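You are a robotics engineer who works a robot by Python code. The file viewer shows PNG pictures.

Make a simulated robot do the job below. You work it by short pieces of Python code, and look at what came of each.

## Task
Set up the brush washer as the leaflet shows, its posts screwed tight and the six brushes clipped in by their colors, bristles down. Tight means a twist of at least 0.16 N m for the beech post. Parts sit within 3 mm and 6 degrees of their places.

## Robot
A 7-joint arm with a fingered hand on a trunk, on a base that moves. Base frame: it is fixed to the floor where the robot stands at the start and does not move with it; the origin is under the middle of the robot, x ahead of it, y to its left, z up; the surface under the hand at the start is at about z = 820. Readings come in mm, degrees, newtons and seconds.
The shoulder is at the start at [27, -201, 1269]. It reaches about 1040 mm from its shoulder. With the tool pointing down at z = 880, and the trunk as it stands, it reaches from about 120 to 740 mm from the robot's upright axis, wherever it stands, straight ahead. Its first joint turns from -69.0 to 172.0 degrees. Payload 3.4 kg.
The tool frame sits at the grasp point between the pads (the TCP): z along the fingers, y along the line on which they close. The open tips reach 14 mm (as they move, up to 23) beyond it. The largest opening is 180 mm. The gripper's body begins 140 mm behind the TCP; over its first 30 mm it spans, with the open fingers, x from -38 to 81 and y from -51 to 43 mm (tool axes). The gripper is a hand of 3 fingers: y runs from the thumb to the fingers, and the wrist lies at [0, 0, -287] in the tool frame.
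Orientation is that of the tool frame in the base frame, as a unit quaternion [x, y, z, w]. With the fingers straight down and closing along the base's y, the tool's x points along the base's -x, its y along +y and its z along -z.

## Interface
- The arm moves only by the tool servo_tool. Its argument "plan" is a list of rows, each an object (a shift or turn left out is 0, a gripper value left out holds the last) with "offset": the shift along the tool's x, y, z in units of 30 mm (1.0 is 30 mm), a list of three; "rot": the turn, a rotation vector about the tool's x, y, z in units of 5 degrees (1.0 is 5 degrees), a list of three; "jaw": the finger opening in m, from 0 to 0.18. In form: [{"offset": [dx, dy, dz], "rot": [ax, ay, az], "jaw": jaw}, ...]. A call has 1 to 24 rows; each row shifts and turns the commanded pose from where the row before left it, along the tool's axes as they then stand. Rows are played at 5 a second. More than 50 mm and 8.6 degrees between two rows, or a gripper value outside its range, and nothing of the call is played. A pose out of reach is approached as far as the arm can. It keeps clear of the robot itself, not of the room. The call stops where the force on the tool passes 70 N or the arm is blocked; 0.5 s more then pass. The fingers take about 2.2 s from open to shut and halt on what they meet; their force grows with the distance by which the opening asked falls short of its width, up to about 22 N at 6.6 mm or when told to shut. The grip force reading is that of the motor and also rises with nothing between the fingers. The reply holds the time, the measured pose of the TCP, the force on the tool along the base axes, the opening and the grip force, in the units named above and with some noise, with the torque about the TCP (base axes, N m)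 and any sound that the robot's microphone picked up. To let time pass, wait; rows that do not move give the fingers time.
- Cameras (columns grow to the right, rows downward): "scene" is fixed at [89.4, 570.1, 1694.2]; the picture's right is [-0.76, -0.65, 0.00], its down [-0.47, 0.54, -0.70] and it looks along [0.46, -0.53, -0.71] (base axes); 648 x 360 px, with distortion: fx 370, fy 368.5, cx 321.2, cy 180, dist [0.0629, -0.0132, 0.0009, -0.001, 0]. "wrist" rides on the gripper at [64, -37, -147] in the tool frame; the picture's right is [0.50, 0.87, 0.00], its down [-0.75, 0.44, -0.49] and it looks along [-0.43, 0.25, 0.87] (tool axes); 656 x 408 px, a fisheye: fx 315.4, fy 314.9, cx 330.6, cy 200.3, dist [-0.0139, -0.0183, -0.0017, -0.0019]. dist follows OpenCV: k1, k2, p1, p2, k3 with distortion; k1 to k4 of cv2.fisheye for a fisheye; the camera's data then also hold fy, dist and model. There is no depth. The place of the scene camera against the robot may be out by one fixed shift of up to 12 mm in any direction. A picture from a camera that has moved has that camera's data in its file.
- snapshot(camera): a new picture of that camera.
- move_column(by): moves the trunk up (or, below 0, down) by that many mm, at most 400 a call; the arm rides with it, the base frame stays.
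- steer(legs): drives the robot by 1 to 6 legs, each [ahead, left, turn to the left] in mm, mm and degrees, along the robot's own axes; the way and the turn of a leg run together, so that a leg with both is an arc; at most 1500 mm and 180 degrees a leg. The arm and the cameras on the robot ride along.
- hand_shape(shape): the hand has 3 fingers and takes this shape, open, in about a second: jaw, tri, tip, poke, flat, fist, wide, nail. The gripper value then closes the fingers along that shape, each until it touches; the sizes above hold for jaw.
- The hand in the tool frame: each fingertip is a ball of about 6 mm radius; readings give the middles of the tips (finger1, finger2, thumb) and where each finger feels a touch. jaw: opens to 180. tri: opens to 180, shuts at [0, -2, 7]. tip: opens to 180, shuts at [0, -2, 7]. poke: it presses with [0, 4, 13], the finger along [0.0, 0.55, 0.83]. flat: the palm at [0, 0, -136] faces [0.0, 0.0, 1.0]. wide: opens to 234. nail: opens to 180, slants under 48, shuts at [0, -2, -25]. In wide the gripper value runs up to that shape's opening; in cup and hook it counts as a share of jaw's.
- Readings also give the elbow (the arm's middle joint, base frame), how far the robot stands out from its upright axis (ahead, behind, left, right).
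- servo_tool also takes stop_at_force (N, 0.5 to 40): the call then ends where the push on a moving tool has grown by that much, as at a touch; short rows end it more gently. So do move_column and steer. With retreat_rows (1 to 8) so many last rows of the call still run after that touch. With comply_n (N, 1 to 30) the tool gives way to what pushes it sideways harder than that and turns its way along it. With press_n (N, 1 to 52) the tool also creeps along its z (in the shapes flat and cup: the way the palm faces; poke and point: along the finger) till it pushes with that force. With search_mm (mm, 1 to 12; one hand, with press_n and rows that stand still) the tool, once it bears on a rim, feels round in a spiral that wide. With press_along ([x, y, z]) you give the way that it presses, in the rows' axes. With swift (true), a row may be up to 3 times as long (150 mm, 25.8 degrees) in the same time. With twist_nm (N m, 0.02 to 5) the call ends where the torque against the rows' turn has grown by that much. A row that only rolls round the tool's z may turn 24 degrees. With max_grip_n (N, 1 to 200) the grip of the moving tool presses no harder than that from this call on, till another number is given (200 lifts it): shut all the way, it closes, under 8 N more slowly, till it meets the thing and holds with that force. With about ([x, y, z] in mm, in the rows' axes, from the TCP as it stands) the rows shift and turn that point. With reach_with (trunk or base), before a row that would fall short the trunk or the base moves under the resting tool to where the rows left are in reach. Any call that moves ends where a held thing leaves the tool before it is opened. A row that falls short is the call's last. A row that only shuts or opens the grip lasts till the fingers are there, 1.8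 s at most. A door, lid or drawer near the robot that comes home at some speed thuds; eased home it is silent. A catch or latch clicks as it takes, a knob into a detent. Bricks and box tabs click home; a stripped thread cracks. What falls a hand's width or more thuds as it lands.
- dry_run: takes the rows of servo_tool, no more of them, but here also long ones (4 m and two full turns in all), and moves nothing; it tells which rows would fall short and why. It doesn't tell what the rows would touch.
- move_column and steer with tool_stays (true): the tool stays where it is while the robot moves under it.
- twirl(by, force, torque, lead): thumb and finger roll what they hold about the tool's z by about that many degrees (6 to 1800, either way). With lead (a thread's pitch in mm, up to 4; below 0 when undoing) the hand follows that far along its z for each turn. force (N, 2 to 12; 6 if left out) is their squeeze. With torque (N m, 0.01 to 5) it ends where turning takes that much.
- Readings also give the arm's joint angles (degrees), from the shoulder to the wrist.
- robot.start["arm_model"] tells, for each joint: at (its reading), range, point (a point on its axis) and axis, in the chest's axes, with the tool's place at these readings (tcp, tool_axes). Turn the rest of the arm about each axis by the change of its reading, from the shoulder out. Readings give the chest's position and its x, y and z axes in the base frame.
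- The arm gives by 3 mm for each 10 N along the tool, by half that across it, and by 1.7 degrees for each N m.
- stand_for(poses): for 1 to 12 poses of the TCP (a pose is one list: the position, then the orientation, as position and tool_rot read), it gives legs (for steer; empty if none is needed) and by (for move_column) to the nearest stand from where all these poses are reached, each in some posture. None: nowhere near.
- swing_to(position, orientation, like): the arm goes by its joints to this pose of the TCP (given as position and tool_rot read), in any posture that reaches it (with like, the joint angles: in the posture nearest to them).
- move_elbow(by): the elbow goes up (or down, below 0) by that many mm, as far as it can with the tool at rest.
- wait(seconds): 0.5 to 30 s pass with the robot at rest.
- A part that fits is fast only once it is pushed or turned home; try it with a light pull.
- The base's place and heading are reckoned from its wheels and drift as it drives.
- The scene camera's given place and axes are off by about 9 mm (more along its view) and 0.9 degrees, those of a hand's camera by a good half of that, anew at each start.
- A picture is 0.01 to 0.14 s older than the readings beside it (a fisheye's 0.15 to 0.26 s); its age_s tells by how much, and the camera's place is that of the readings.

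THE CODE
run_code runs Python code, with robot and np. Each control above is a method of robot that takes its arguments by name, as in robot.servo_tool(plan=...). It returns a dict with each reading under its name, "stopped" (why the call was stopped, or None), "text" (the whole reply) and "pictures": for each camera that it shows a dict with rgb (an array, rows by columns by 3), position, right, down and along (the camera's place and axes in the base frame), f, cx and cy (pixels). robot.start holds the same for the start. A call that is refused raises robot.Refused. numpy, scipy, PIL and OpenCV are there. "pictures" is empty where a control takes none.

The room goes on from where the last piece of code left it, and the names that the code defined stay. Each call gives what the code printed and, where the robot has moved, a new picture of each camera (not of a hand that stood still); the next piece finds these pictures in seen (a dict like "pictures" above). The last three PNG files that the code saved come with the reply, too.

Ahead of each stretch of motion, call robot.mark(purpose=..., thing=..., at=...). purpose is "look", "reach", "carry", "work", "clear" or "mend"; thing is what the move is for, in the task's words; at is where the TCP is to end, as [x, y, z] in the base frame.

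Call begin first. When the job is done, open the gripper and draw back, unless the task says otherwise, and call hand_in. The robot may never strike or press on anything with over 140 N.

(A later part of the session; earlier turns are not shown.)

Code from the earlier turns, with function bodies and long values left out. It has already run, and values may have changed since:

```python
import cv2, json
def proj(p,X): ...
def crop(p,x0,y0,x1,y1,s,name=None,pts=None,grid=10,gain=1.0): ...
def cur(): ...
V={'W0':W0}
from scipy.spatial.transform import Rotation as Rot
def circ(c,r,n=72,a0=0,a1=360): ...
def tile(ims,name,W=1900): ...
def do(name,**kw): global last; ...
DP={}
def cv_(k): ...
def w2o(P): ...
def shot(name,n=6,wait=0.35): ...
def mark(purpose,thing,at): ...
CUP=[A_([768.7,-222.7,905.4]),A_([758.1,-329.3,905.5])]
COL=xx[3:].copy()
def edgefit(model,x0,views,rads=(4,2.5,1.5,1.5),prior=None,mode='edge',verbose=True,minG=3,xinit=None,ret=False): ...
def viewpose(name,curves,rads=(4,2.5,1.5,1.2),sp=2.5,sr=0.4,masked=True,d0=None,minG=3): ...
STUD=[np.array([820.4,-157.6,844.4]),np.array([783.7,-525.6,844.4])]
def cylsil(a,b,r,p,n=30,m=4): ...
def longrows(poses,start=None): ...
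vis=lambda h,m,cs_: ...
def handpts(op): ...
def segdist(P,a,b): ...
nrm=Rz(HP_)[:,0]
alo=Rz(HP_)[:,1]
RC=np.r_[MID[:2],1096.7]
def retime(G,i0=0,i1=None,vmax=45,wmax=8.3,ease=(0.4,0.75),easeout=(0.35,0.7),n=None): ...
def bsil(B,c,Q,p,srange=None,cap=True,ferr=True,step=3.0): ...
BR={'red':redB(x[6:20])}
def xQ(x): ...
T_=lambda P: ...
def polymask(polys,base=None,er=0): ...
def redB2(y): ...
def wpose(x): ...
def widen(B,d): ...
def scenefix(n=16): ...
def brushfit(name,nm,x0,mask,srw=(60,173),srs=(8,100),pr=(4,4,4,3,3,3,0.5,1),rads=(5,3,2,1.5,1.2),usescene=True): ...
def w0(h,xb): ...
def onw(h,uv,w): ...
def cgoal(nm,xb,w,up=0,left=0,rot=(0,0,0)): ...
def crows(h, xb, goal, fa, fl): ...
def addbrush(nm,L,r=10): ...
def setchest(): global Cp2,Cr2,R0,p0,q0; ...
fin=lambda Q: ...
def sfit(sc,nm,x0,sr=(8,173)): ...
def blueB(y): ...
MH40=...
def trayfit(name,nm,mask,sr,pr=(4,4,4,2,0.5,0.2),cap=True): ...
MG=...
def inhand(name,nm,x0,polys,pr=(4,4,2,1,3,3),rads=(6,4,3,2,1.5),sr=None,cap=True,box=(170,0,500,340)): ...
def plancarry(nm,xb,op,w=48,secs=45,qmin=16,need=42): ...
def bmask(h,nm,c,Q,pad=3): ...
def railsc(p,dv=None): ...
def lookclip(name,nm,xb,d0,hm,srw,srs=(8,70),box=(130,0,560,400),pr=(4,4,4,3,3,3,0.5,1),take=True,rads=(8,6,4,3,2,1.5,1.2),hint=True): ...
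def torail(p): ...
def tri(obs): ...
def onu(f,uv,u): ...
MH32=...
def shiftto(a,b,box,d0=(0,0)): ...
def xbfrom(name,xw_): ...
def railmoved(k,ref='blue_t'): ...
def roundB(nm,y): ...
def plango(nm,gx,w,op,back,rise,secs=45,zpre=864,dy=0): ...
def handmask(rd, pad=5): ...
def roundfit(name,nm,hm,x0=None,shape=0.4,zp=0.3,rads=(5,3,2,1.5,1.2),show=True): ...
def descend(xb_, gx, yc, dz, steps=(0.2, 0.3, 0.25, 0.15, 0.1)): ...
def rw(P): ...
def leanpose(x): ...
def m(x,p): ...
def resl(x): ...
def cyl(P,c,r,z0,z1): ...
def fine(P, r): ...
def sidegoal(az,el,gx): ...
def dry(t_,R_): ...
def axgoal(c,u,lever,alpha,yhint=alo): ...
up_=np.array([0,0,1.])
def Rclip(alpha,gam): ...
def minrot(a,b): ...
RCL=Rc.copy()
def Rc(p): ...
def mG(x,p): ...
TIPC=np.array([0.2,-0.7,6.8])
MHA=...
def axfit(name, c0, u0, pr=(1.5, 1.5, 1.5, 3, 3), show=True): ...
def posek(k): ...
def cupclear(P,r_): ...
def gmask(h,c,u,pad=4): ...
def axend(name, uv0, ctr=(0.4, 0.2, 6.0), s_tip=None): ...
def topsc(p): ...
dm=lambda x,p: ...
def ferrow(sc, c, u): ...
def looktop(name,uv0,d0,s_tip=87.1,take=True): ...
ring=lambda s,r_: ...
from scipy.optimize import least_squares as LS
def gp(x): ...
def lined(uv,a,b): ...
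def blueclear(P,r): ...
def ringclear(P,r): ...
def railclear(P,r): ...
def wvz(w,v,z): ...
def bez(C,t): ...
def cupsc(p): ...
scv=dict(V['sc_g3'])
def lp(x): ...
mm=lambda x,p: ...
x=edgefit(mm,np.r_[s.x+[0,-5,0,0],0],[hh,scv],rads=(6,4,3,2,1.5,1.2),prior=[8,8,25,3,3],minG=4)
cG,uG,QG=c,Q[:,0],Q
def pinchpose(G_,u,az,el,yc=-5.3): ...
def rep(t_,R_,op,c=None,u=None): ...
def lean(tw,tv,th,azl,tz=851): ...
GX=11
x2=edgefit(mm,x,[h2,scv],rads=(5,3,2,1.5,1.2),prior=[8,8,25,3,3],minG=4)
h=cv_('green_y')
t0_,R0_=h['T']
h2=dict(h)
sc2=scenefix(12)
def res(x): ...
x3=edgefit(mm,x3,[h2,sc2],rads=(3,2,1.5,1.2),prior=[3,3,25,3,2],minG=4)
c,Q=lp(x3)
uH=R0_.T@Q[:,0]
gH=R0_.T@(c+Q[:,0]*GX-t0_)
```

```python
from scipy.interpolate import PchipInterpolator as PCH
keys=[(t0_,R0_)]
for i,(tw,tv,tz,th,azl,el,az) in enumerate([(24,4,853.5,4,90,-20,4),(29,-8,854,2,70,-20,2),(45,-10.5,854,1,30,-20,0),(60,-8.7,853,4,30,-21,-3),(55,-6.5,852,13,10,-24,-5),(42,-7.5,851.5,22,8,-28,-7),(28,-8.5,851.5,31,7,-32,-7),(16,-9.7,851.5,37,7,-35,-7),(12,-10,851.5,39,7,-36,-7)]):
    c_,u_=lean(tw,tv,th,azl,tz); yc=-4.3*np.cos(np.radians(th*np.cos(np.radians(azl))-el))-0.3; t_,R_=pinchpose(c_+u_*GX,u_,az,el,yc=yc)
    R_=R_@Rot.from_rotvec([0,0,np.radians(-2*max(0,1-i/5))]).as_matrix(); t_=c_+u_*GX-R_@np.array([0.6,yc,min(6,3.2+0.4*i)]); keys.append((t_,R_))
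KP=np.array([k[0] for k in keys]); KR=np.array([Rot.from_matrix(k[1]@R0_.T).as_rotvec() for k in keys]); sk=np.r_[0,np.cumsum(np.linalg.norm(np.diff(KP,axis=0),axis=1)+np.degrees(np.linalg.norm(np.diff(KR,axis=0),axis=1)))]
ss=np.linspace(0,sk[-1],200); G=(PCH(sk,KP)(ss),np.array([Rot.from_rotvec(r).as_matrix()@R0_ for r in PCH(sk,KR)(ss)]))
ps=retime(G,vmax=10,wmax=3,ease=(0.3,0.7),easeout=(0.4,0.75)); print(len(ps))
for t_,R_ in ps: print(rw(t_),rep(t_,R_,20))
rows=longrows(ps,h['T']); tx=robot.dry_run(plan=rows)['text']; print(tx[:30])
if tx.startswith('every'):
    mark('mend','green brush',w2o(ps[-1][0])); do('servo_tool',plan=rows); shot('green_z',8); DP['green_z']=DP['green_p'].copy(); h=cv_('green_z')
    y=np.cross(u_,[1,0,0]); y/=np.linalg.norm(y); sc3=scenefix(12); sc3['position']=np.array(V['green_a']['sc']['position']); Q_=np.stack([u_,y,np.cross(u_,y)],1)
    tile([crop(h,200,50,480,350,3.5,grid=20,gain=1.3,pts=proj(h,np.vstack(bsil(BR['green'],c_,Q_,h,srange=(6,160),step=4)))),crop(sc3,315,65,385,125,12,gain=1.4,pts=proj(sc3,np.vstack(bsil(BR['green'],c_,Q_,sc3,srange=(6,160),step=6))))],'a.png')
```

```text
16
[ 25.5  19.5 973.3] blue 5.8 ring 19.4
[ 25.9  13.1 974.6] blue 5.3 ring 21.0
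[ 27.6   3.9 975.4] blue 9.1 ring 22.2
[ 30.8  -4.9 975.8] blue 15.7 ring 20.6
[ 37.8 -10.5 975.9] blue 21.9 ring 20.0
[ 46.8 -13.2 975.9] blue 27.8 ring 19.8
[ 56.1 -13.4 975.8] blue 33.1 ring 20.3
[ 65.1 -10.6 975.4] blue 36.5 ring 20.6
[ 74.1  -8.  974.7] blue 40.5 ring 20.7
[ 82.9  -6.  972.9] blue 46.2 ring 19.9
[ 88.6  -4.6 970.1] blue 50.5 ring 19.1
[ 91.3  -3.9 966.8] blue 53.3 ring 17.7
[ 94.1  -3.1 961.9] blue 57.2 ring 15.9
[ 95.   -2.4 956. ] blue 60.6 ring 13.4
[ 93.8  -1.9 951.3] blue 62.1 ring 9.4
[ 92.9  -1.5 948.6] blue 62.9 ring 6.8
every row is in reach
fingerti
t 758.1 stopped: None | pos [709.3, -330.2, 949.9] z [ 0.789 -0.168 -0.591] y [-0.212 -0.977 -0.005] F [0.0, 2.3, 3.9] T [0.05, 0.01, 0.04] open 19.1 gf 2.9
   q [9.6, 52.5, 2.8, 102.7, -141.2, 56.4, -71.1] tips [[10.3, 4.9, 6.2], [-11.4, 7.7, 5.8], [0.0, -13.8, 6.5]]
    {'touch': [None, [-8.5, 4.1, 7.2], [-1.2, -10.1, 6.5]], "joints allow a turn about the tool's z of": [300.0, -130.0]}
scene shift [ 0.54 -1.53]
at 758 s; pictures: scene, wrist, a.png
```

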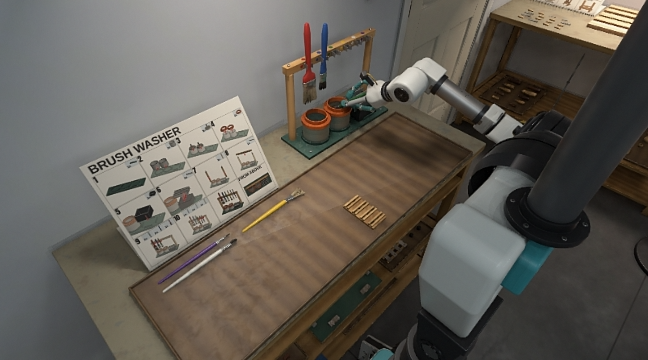

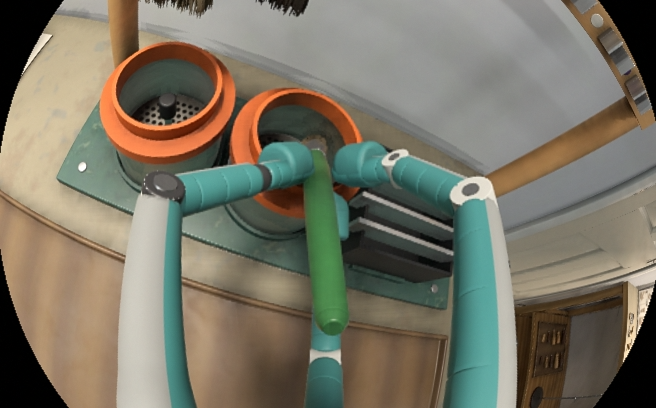

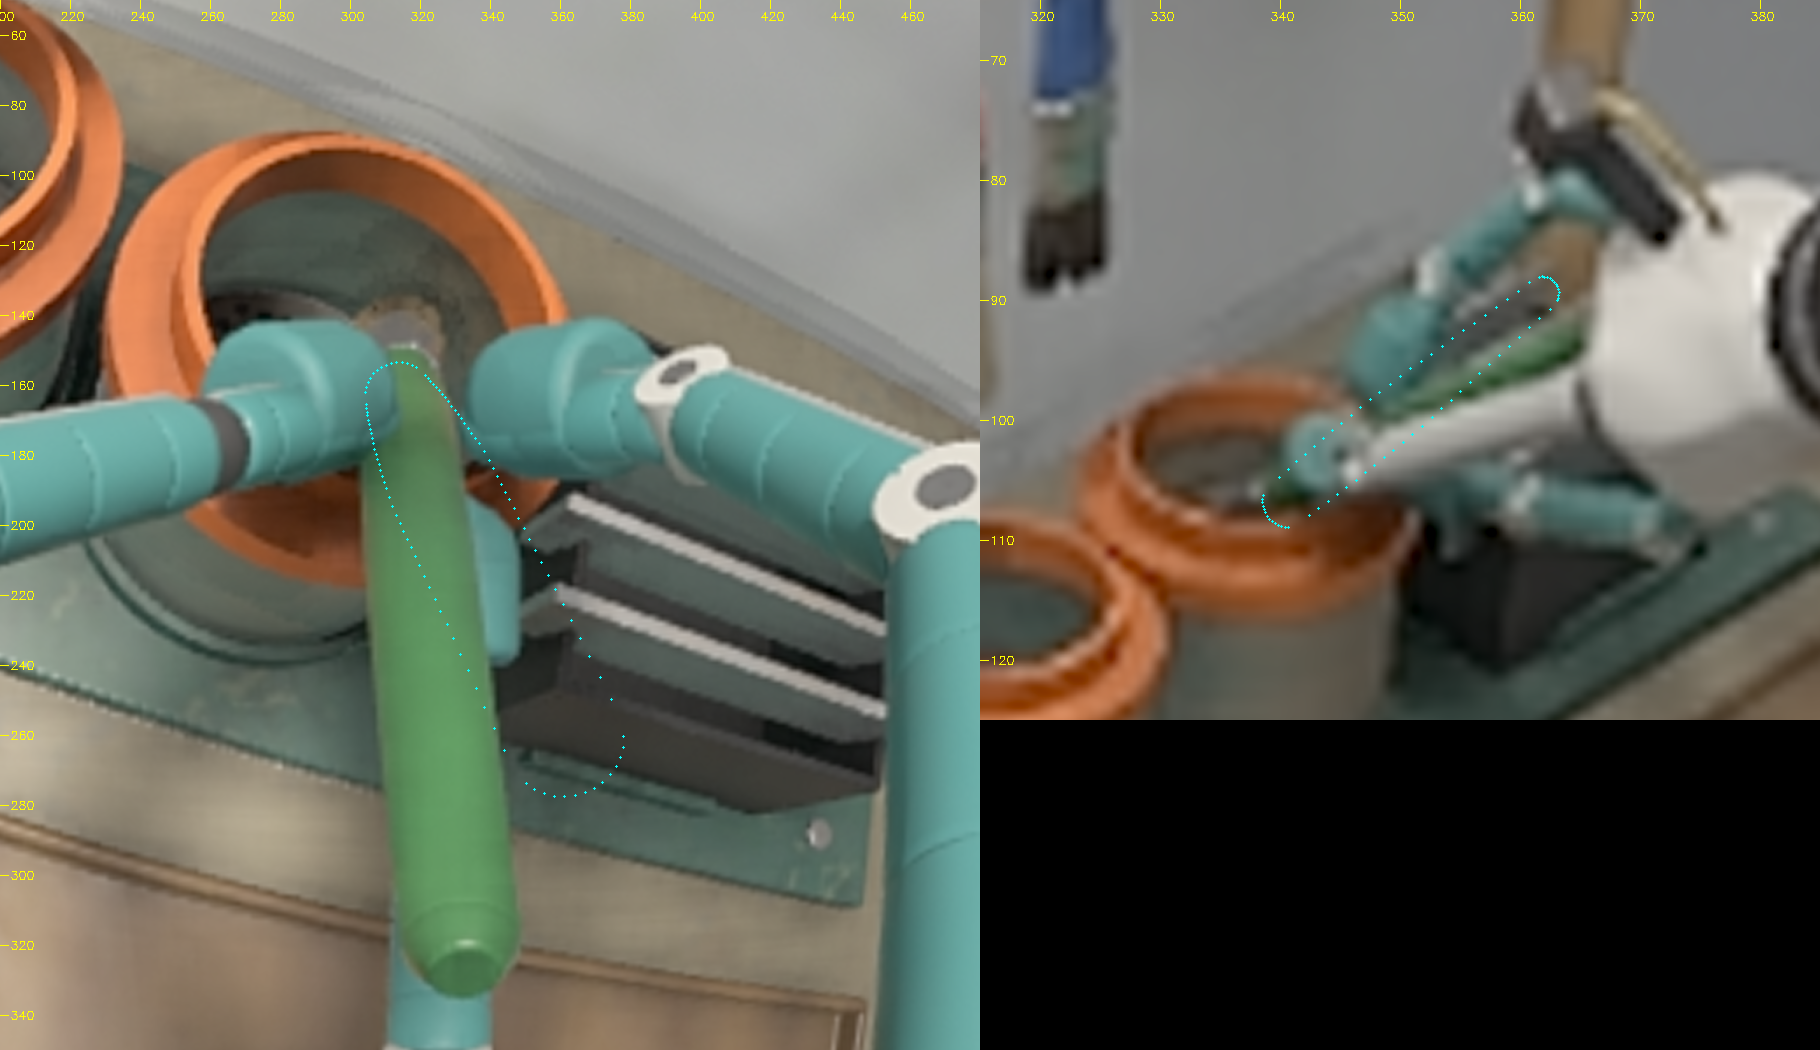

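```python
V['green_z']['mask']=polymask(MHA+MG+[[(295,130),(335,130),(360,340),(305,340)]])
def cupsA(p):
    out=[circ((*CUP[0][:2],921.5),COL[1],70)]
    for i in (0,1):
        c=np.r_[STUD[i][:2],1084.7]; out+=cylsil(c-[0,0,220],c-[0,0,30],12.95,p,40,6)
    L=lambda w_,z_:np.array([RC-w_*nrm+v*alo+[0,0,z_] for v in np.arange(-195,196,3.)])
    return out+[L(12,-12),L(12,12)]
h=viewpose('green_z',cupsA,rads=(4,3,2,1.5,1.2),sp=3,sr=0.5,minG=5,d0=DP['green_p']); t0_,R0_=h['T']
hb=dict(h); hb['mask']=V['green_z']['mask']
xc=edgefit(lambda x,p:[circ((CUP[1][0]+x[0],CUP[1][1]+x[1],921.5+x[2]),COL[1],70)],[0,0,0],[hb],rads=(3,2,1.2),prior=[3,3,1.0])
cz,uz,Ez=axend('green_z',(332.5,327),ctr=(-1.5,-2.5,6.5),s_tip=99.5); cW,uW=t0_+R0_@cz,R0_@uz
print('tip',rw(cW-uW*110),'top',rw(cW+uW*110),'lean',np.degrees(np.arccos(uW[2])).round(1),'dir left',np.degrees(np.arctan2(uW@alo,-uW@nrm)).round(1),'in tool',cz.round(1),uz.round(2),rep(t0_,R0_,19,cW,uW))
y=np.cross(uW,[0,0,1]); y/=np.linalg.norm(y); Q_=np.stack([uW,y,np.cross(uW,y)],1)
tile([crop(h,90,20,480,350,2.6,grid=20,gain=1.3,pts=np.vstack([vis(h,V['green_z']['mask'],cupsc(h)),proj(h,np.vstack(bsil(BR['green'],cW,Q_,h,srange=(6,160),step=4)))])),crop(sc3,315,65,385,125,12,gain=1.4,pts=proj(sc3,np.vstack(bsil(BR['green'],cW,Q_,sc3,srange=(6,160),step=6)+[circ((*CUP[1][:2],921.5),COL[1],40)])))],'a.png')
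```

```text
green_z pose corr [ 0.98 -1.63 -1.12 -0.21  0.03 -0.29]
[-0.09  1.23  0.07] n 32 med 0.08
tip [ -7.   -6.3 867.9] top [ 163.7    5.8 1006.3] lean 51.0 dir left 4.1 in tool [-2.  -2.9 17.2] [ 0.05  0.04 -1.  ] blue 61.7 ring 6.6 | brush: blue 78.0 knob/wall/collar [  2.6 -12.3   5. ] slant 86
at 758 s; pictures: a.png
```

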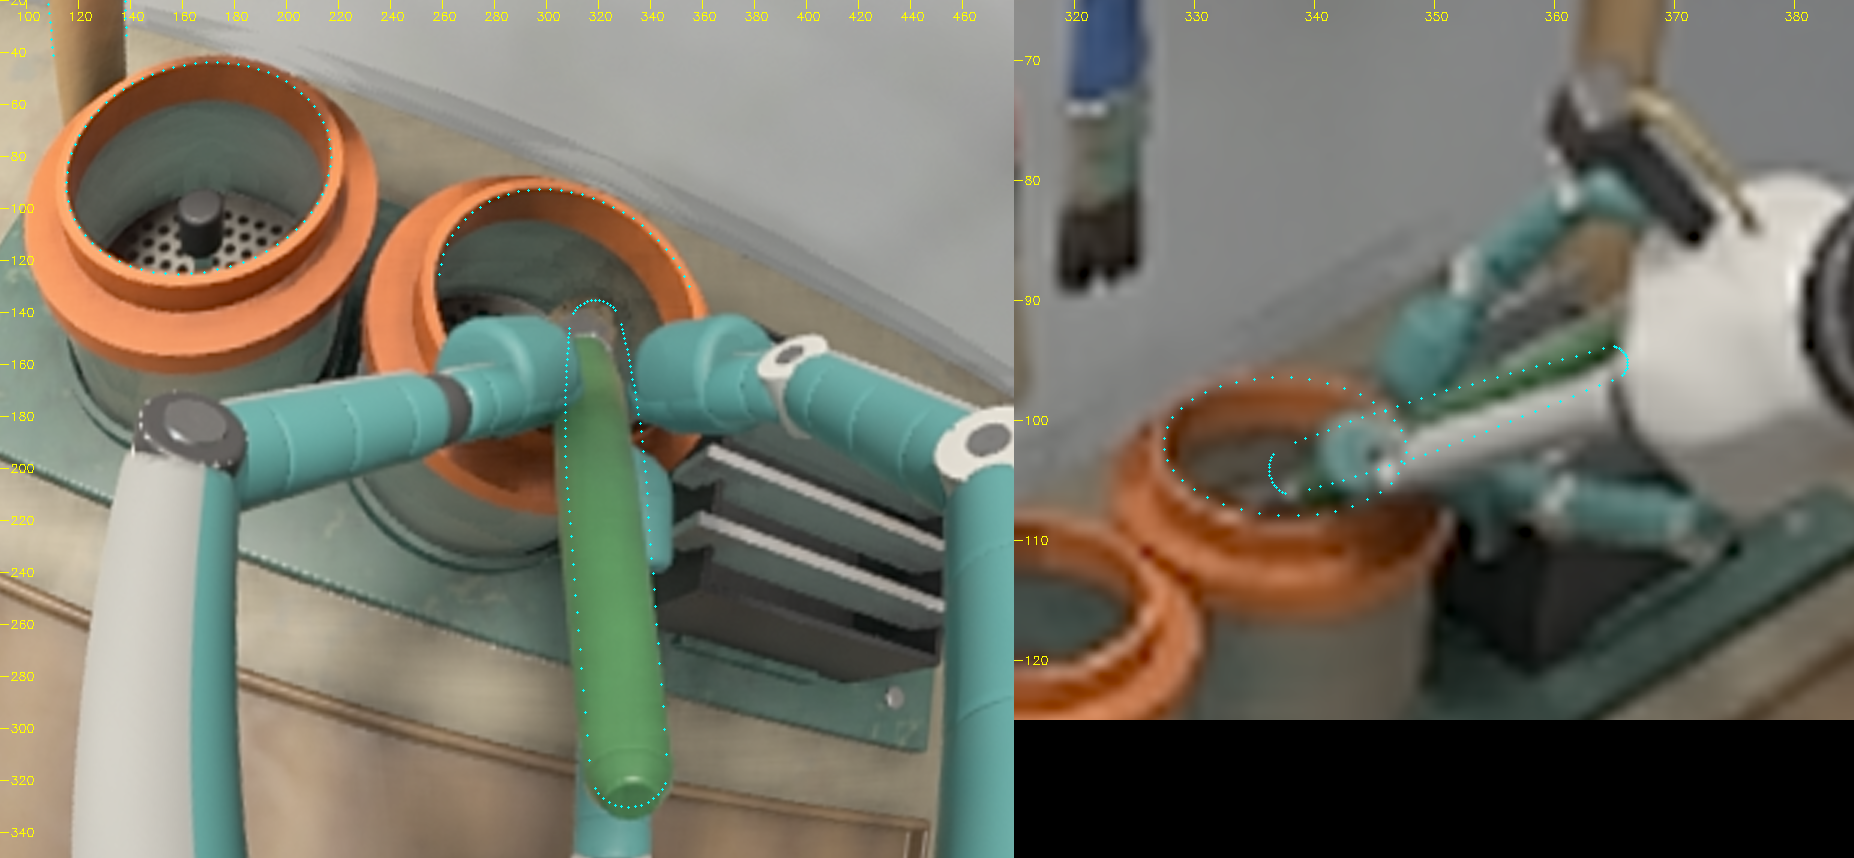

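```python
def lq(x):
    az,le=np.radians(x[3:5]); u=np.array([np.sin(le)*np.cos(az),np.sin(le)*np.sin(az),np.cos(le)]); y=np.cross([0,0,1],u); y/=np.linalg.norm(y); return np.array(x[:3]),np.stack([u,y,np.cross(u,y)],1)
def res(x):
    c,Q=lq(x); u=Q[:,0]; g=R0_.T@(c-t0_); uu=R0_.T@u; gp_=g+uu*(6.5-g[2])/uu[2]
    P=proj(sc3,np.array([c+u*s_ for s_ in (-50,100)])); 
    return np.r_[(proj(h,c+u*110)[0]-[332.8,327.3])/2,proj(h,c-u*52)[0]-[318,161],(gp_[:2]-[-3,-2.5])/1.0,lined(np.array([360,95]),P[0],P[1])*3,lined(np.array([340,106.3]),P[0],P[1])*3]
s_=LS(res,np.r_[cW,175,45]); print(s_.x.round(1),s_.fun.round(1)); c,Q=lq(s_.x); u=Q[:,0]
print('tip',rw(c-u*110),'top',rw(c+u*110),'in tool',(R0_.T@(c-t0_)).round(1),(R0_.T@u).round(2),rep(t0_,R0_,19,c,u))
tile([crop(h,240,100,400,350,4,grid=20,gain=1.3,pts=proj(h,np.vstack(bsil(BR['green'],c,Q,h,srange=(6,160),step=4)))),crop(sc3,315,65,385,125,12,gain=1.4,pts=proj(sc3,np.vstack(bsil(BR['green'],c,Q,sc3,srange=(6,160),step=6))))],'a.png')
```

```text
[ 714.8 -332.7  941.9  165.8   44.9] [-0.  -0.  -0.2  0.2 -0.7  0.2  0.3  0.8]
tip [ 11.  -11.3 863.9] top [ 164.5   11.7 1019.8] in tool [-3.7 -2.3  6.8] [ 0.16 -0.02 -0.99] blue 61.7 ring 6.6 | brush: blue 80.6 knob/wall/collar [0.8 2.5 0.5] slant 81
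at 758 s; pictures: a.png
```

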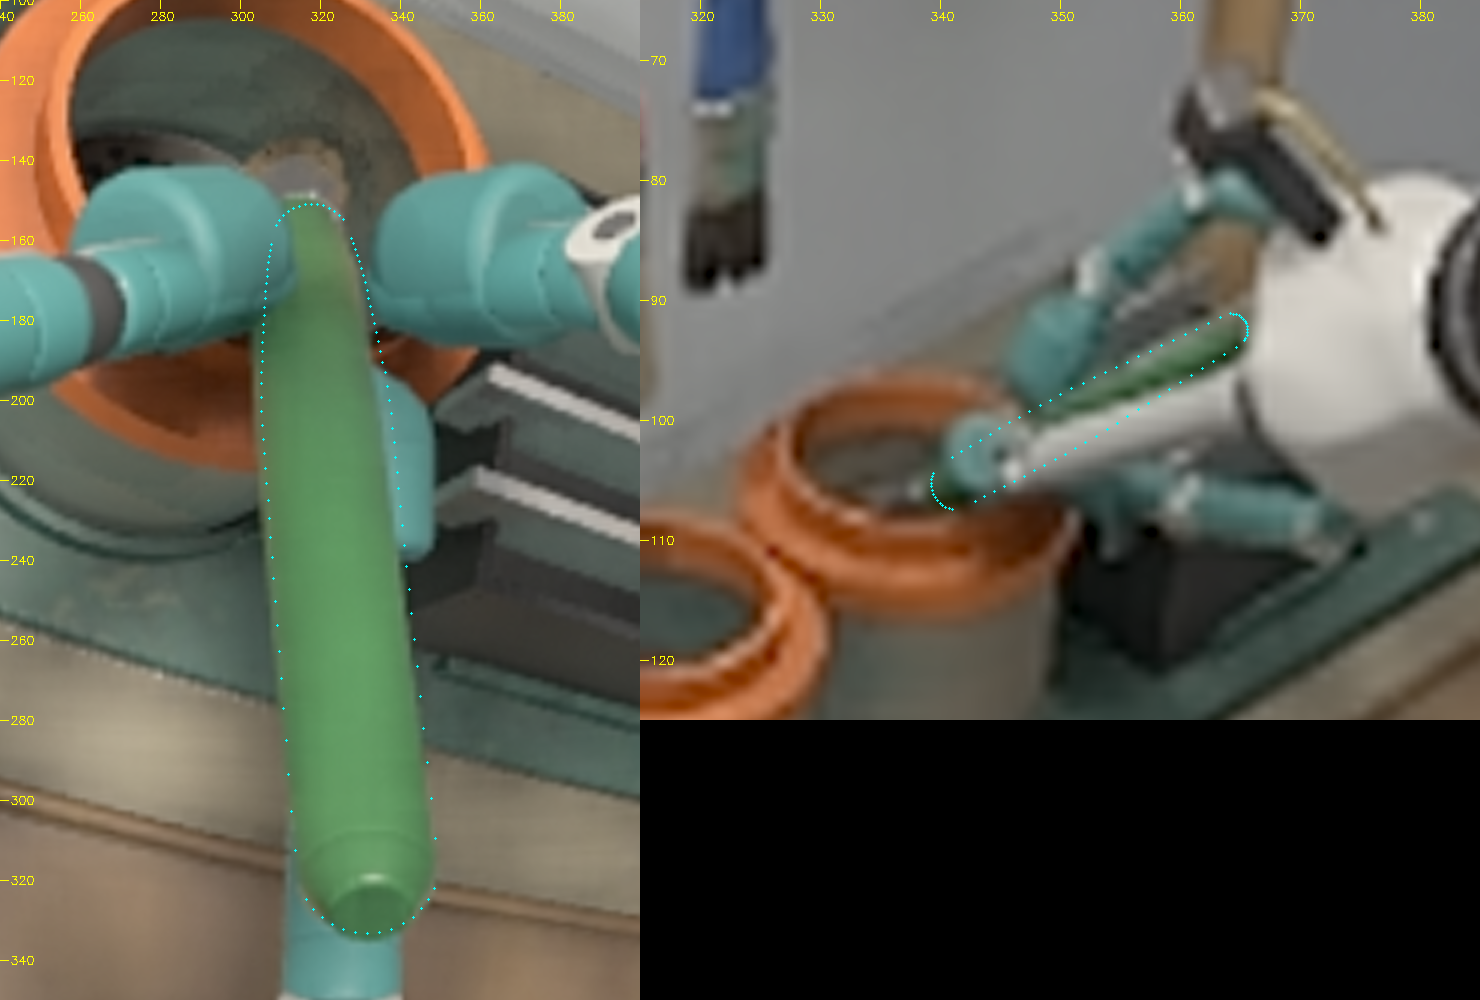

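```python
cA_,uA_=lean(9.5,-10.5,43,8.3,857)
Rg=minrot(up_,uA_)@RCL; tg=cA_+uA_*24-Rg@TIPC; rv=Rot.from_matrix(Rg@R0_.T).as_rotvec(); print(np.degrees(R0_.T@rv).round(1),(R0_.T@(tg-t0_)).round(1))
tc0=t0_+R0_@TIPC; tc1=tg+Rg@TIPC; ps=[]
for s_,f in zip((.04,.12,.3,.52,.72,.88,.97,1),(0,.03,.14,.32,.52,.72,.9,1)):
    Rk=Rot.from_rotvec(rv*f).as_matrix()@R0_; d=tc1-tc0; da=u*(d@u); tk=tc0+da*s_+(d-da)*min(1,0.4+s_*1.5)-Rk@TIPC; ps.append((tk,Rk)); H=handpts(31); P=tk+H[:,:3]@Rk.T
    print(rw(tk),rep(tk,Rk,31),'to green now/settled %.1f %.1f'%((segdist(P,c+u*110,c-u*110)-7.4-H[:,3]).min(),(segdist(P,cA_+uA_*110,cA_-uA_*110)-7.4-H[:,3]).min()))
rows=longrows(ps,h['T']); rows[0]['jaw']=0.031
mark('mend','green brush',w2o(tg)); do('servo_tool',plan=rows); do('wait',seconds=0.5); shot('green_A',8); DP['green_A']=DP['green_z'].copy(); h=cv_('green_A'); sc3=scenefix(12); sc3['position']=np.array(V['green_a']['sc']['position'])
y=np.cross(uA_,[0,0,1]); y/=np.linalg.norm(y); Q_=np.stack([uA_,y,np.cross(uA_,y)],1)
tile([crop(h,220,80,440,350,4,grid=20,gain=1.3,pts=proj(h,np.vstack(bsil(BR['green'],cA_,Q_,h,srange=(6,160),step=4)))),crop(sc3,315,65,385,125,12,gain=1.4,pts=proj(sc3,np.vstack(bsil(BR['green'],cA_,Q_,sc3,srange=(6,160),step=6))))],'a.png')
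```

```text
[ -0.    2.2 -42.5] [ -0.4  -2.5 -17.7]
[ 92.8  -0.4 948.3] blue 60.5 ring 5.4 to green now/settled 6.8 6.3
[ 94.   0. 949.] blue 61.4 ring 6.8 to green now/settled 7.0 6.5
[ 96.7   1.  950.6] blue 64.4 ring 10.3 to green now/settled 7.4 6.9
[ 99.7   1.8 953. ] blue 65.3 ring 14.8 to green now/settled 7.6 7.3
[102.1   2.1 955.5] blue 62.3 ring 16.8 to green now/settled 7.6 7.3
[104.    2.4 957.5] blue 59.7 ring 18.6 to green now/settled 7.6 7.3
[105.1   2.6 958.7] blue 57.6 ring 19.5 to green now/settled 7.5 7.2
[105.4   2.6 959.1] blue 56.5 ring 19.5 to green now/settled 7.4 7.2
t 760.7 stopped: None | pos [695.5, -325.7, 958.6] z [ 0.813 -0.152 -0.563] y [ 0.226 -0.808  0.544] F [-0.2, 0.1, 0.3] T [0.02, 0.03, 0.02] open 29.4 gf 0.1
   q [8.5, 66.5, -6.8, 106.0, -139.4, 47.1, -98.4] tips [[18.5, 10.5, 6.7], [-18.6, 10.4, 7.0], [0.2, -20.4, 7.6]]
    {"joints allow a turn about the tool's z of": [350.0, -90.0]}
t 761.2 stopped: None | pos [696.6, -325.0, 956.6] z [ 0.813 -0.152 -0.563] y [ 0.226 -0.808  0.544] F [0.3, 0.4, -0.6] T [0.01, 0.0, -0.01] open 29.4 gf 0.0
   q [8.5, 66.5, -6.8, 105.9, -139.3, 47.0, -98.5] tips [[18.5, 10.5, 6.7], [-18.6, 10.4, 7.0], [0.2, -20.4, 7.6]]
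    {'mean force': [-0.18, -0.28, 0.08]}
scene shift [ 0.51 -1.53]
at 761 s; pictures: scene, wrist, a.png
```

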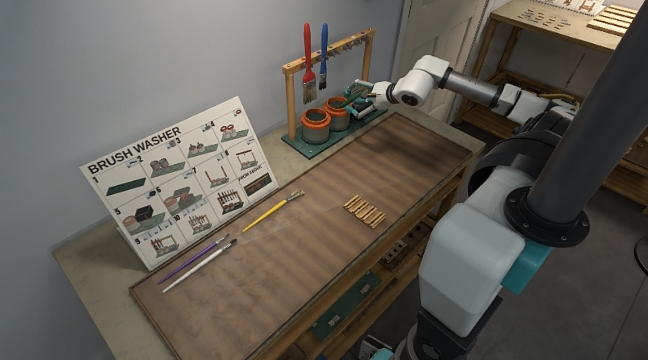

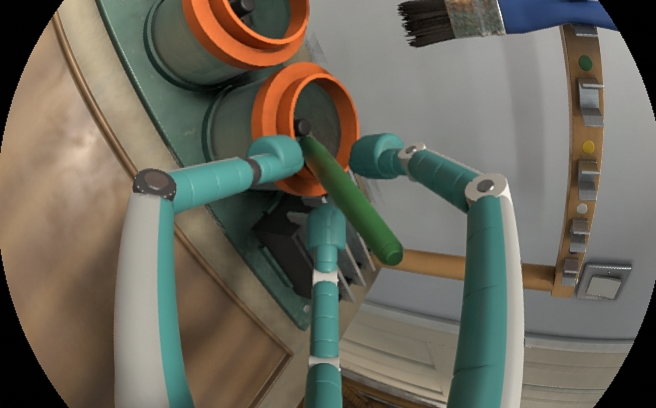

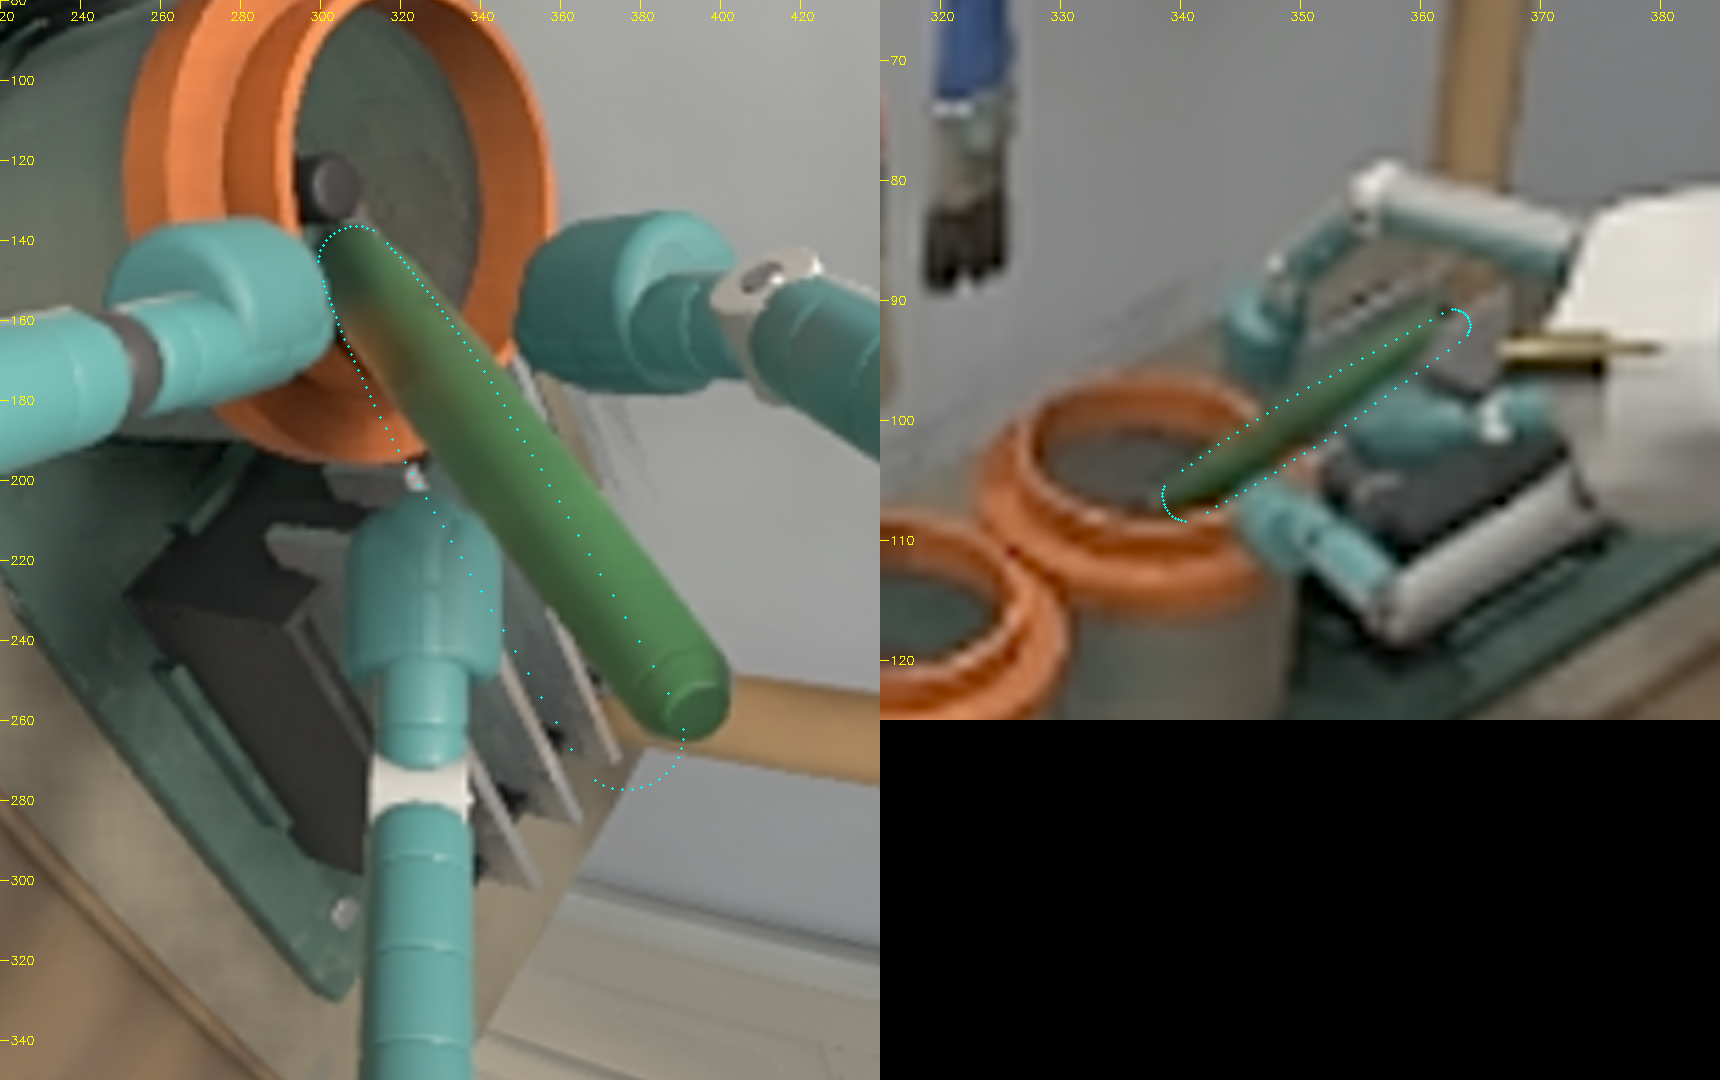

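```python
V['green_A']['mask']=polymask(MH32+[[(295,130),(325,130),(410,250),(380,275)]])
h=viewpose('green_A',cupsc,rads=(4,3,2,1.5,1.2),sp=3,sr=0.5,minG=5,d0=DP['green_p']); t0_,R0_=h['T']
def res(x):
    c,Q=lq(x); u=Q[:,0]; P=proj(sc3,np.array([c+u*s_ for s_ in (-50,100)]))
    return np.r_[(proj(h,c+u*110)[0]-[393,255.5])/1,proj(h,c-u*52)[0]-[309,145],lined(np.array([359,93]),P[0],P[1])*3,lined(np.array([341,105.3]),P[0],P[1])*3,(c-u*110)[2]-851.5]
s_=LS(res,np.r_[cA_,167,41]); print(s_.x.round(1),s_.fun.round(1))
h2=dict(h); h2['mask']=polymask(MH32[:0]+[[(240,130),(305,130),(305,180),(240,200)],[(348,130),(420,130),(420,185),(348,185)],[(305,200),(348,200),(348,260),(305,260)]]); sc3['mask']=np.ones((360,648),np.float32); cv2.fillPoly(sc3['mask'],[np.array([(344,104),(354,97),(375,95),(375,120),(344,120)],np.int32)],0)
mq=lambda x,p:bsil(BR['green'],*lq(x),p,srange=(6,160),step=2)
x=edgefit(mq,s_.x,[h2,sc3],rads=(3,2,1.5,1.2),prior=[2,2,2,2,2],minG=4); c,Q=lq(x); u=Q[:,0]; g=R0_.T@(c-t0_); uu=R0_.T@u
print('tip',rw(c-u*110),'clear',rep(t0_,R0_,29,c,u),'| at tips',(g+uu*(6.8-g[2])/uu[2]).round(1),'lever',(6.8-g[2])/uu[2],uu.round(3)); cG,uG,QG=c,u,Q
tile([crop(h,220,80,440,350,4,grid=20,gain=1.3,pts=proj(h,np.vstack(mq(x,h)))[::2]),crop(sc3,315,65,385,125,12,gain=1.4,pts=proj(sc3,np.vstack(mq(x,sc3)))[::3])],'a.png')
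```

```text
green_A pose corr [-0.74 -1.51  0.75  0.5   0.65  0.21]
[ 723.5 -335.6  935.3  167.8   40.4] [-0.3  0.1  0.6 -0.4  1.3 -1.5  0.1]
[ 720.17 -332.58  937.68  167.99   40.05] n 198 med 0.39
tip [ 12.   -6.9 853.5] clear blue 59.0 ring 21.0 | brush: blue 78.8 knob/wall/collar [-2.4  5.4  0.6] slant 75 | at tips [4.  0.6 6.8] lever 26.486347843032704 [ 0.208  0.153 -0.966]
at 761 s; pictures: a.png
```

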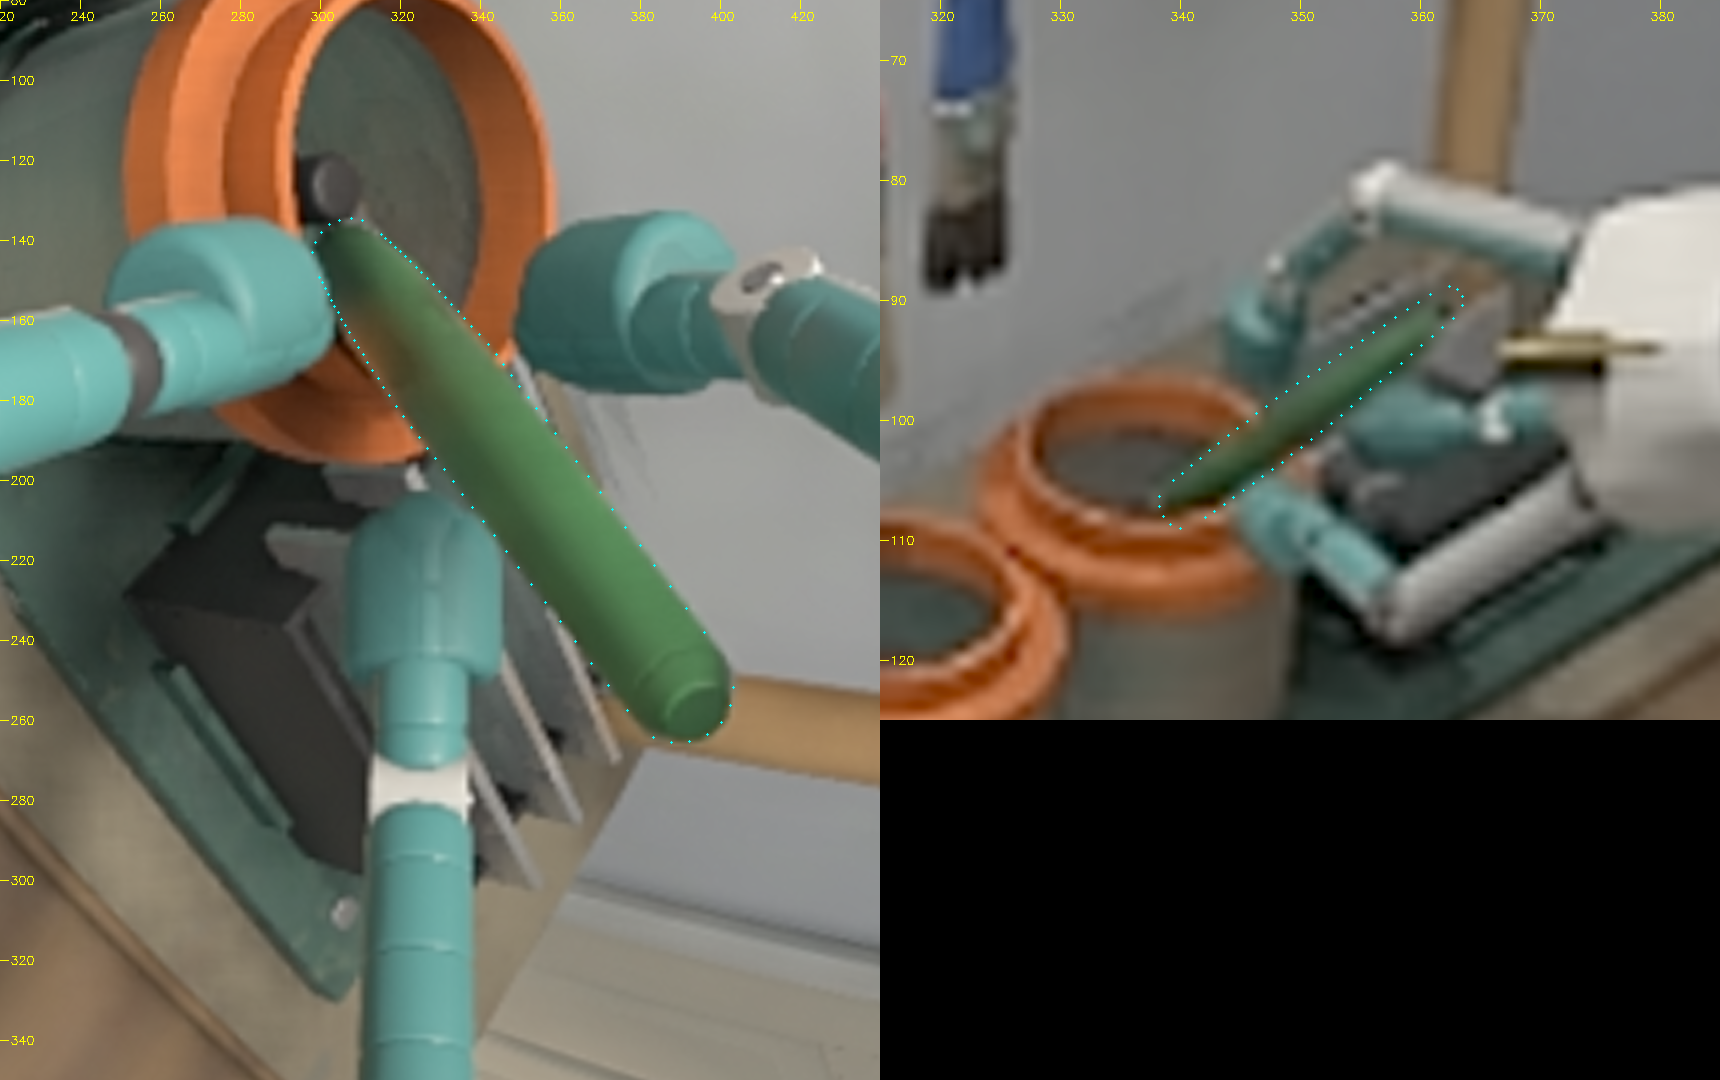

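```python
cG=np.array([721.8,-333.8,936.3]); uG=lq([0,0,0,167.8,40.3])[1][:,0]
Rg=minrot(up_,uG)@RCL; tg=cG+uG*26-Rg@TIPC; print((R0_.T@(tg-t0_)).round(1),np.degrees(Rot.from_matrix(R0_.T@Rg).as_rotvec()).round(1),rep(tg,Rg,16))
rv=Rot.from_matrix(Rg@R0_.T).as_rotvec(); ps=[(t0_+(tg-t0_)*f,Rot.from_rotvec(rv*f).as_matrix()@R0_) for f in (.45,.85,1,1,1,1)]
rows=longrows(ps,h['T']); rows[2]['jaw']=0.022; rows[3]['jaw']=0.0165; rows[4]['jaw']=0.012
mark('mend','green brush',w2o(tg)); do('servo_tool',plan=rows+[{}],max_grip_n=6.5); shot('green_B',8); DP['green_B']=DP['green_p'].copy(); h=cv_('green_B')
tile([crop(V[k],220,80,440,350,4,grid=20,gain=1.3) for k in ('green_q','green_B')],'a.png')
```

```text
[3.1 1.9 2.7] [ 1.  -1.4  0.5] blue 59.6 ring 19.7
t 763.6 stopped: None | pos [701.0, -326.6, 960.2] z [ 0.795 -0.156 -0.586] y [ 0.235 -0.812  0.535] F [-0.4, 0.1, -0.4] T [-0.04, -0.01, 0.04] open 15.7 gf 6.5
   q [11.8, 65.8, -8.4, 104.5, -137.8, 49.7, -100.2] tips [[10.2, 5.9, 6.0], [-9.5, 6.1, 6.4], [0.2, -12.1, 6.1]]
    {'mean force': [-0.05, 0.2, 0.05], 'touch': [[6.2, 3.8, 4.9], [-5.9, 3.6, 6.5], [1.4, -7.7, 7.1]], "joints allow a turn about the tool's z of": [340.0, -90.0]}
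at 764 s; pictures: scene, wrist, a.png
```

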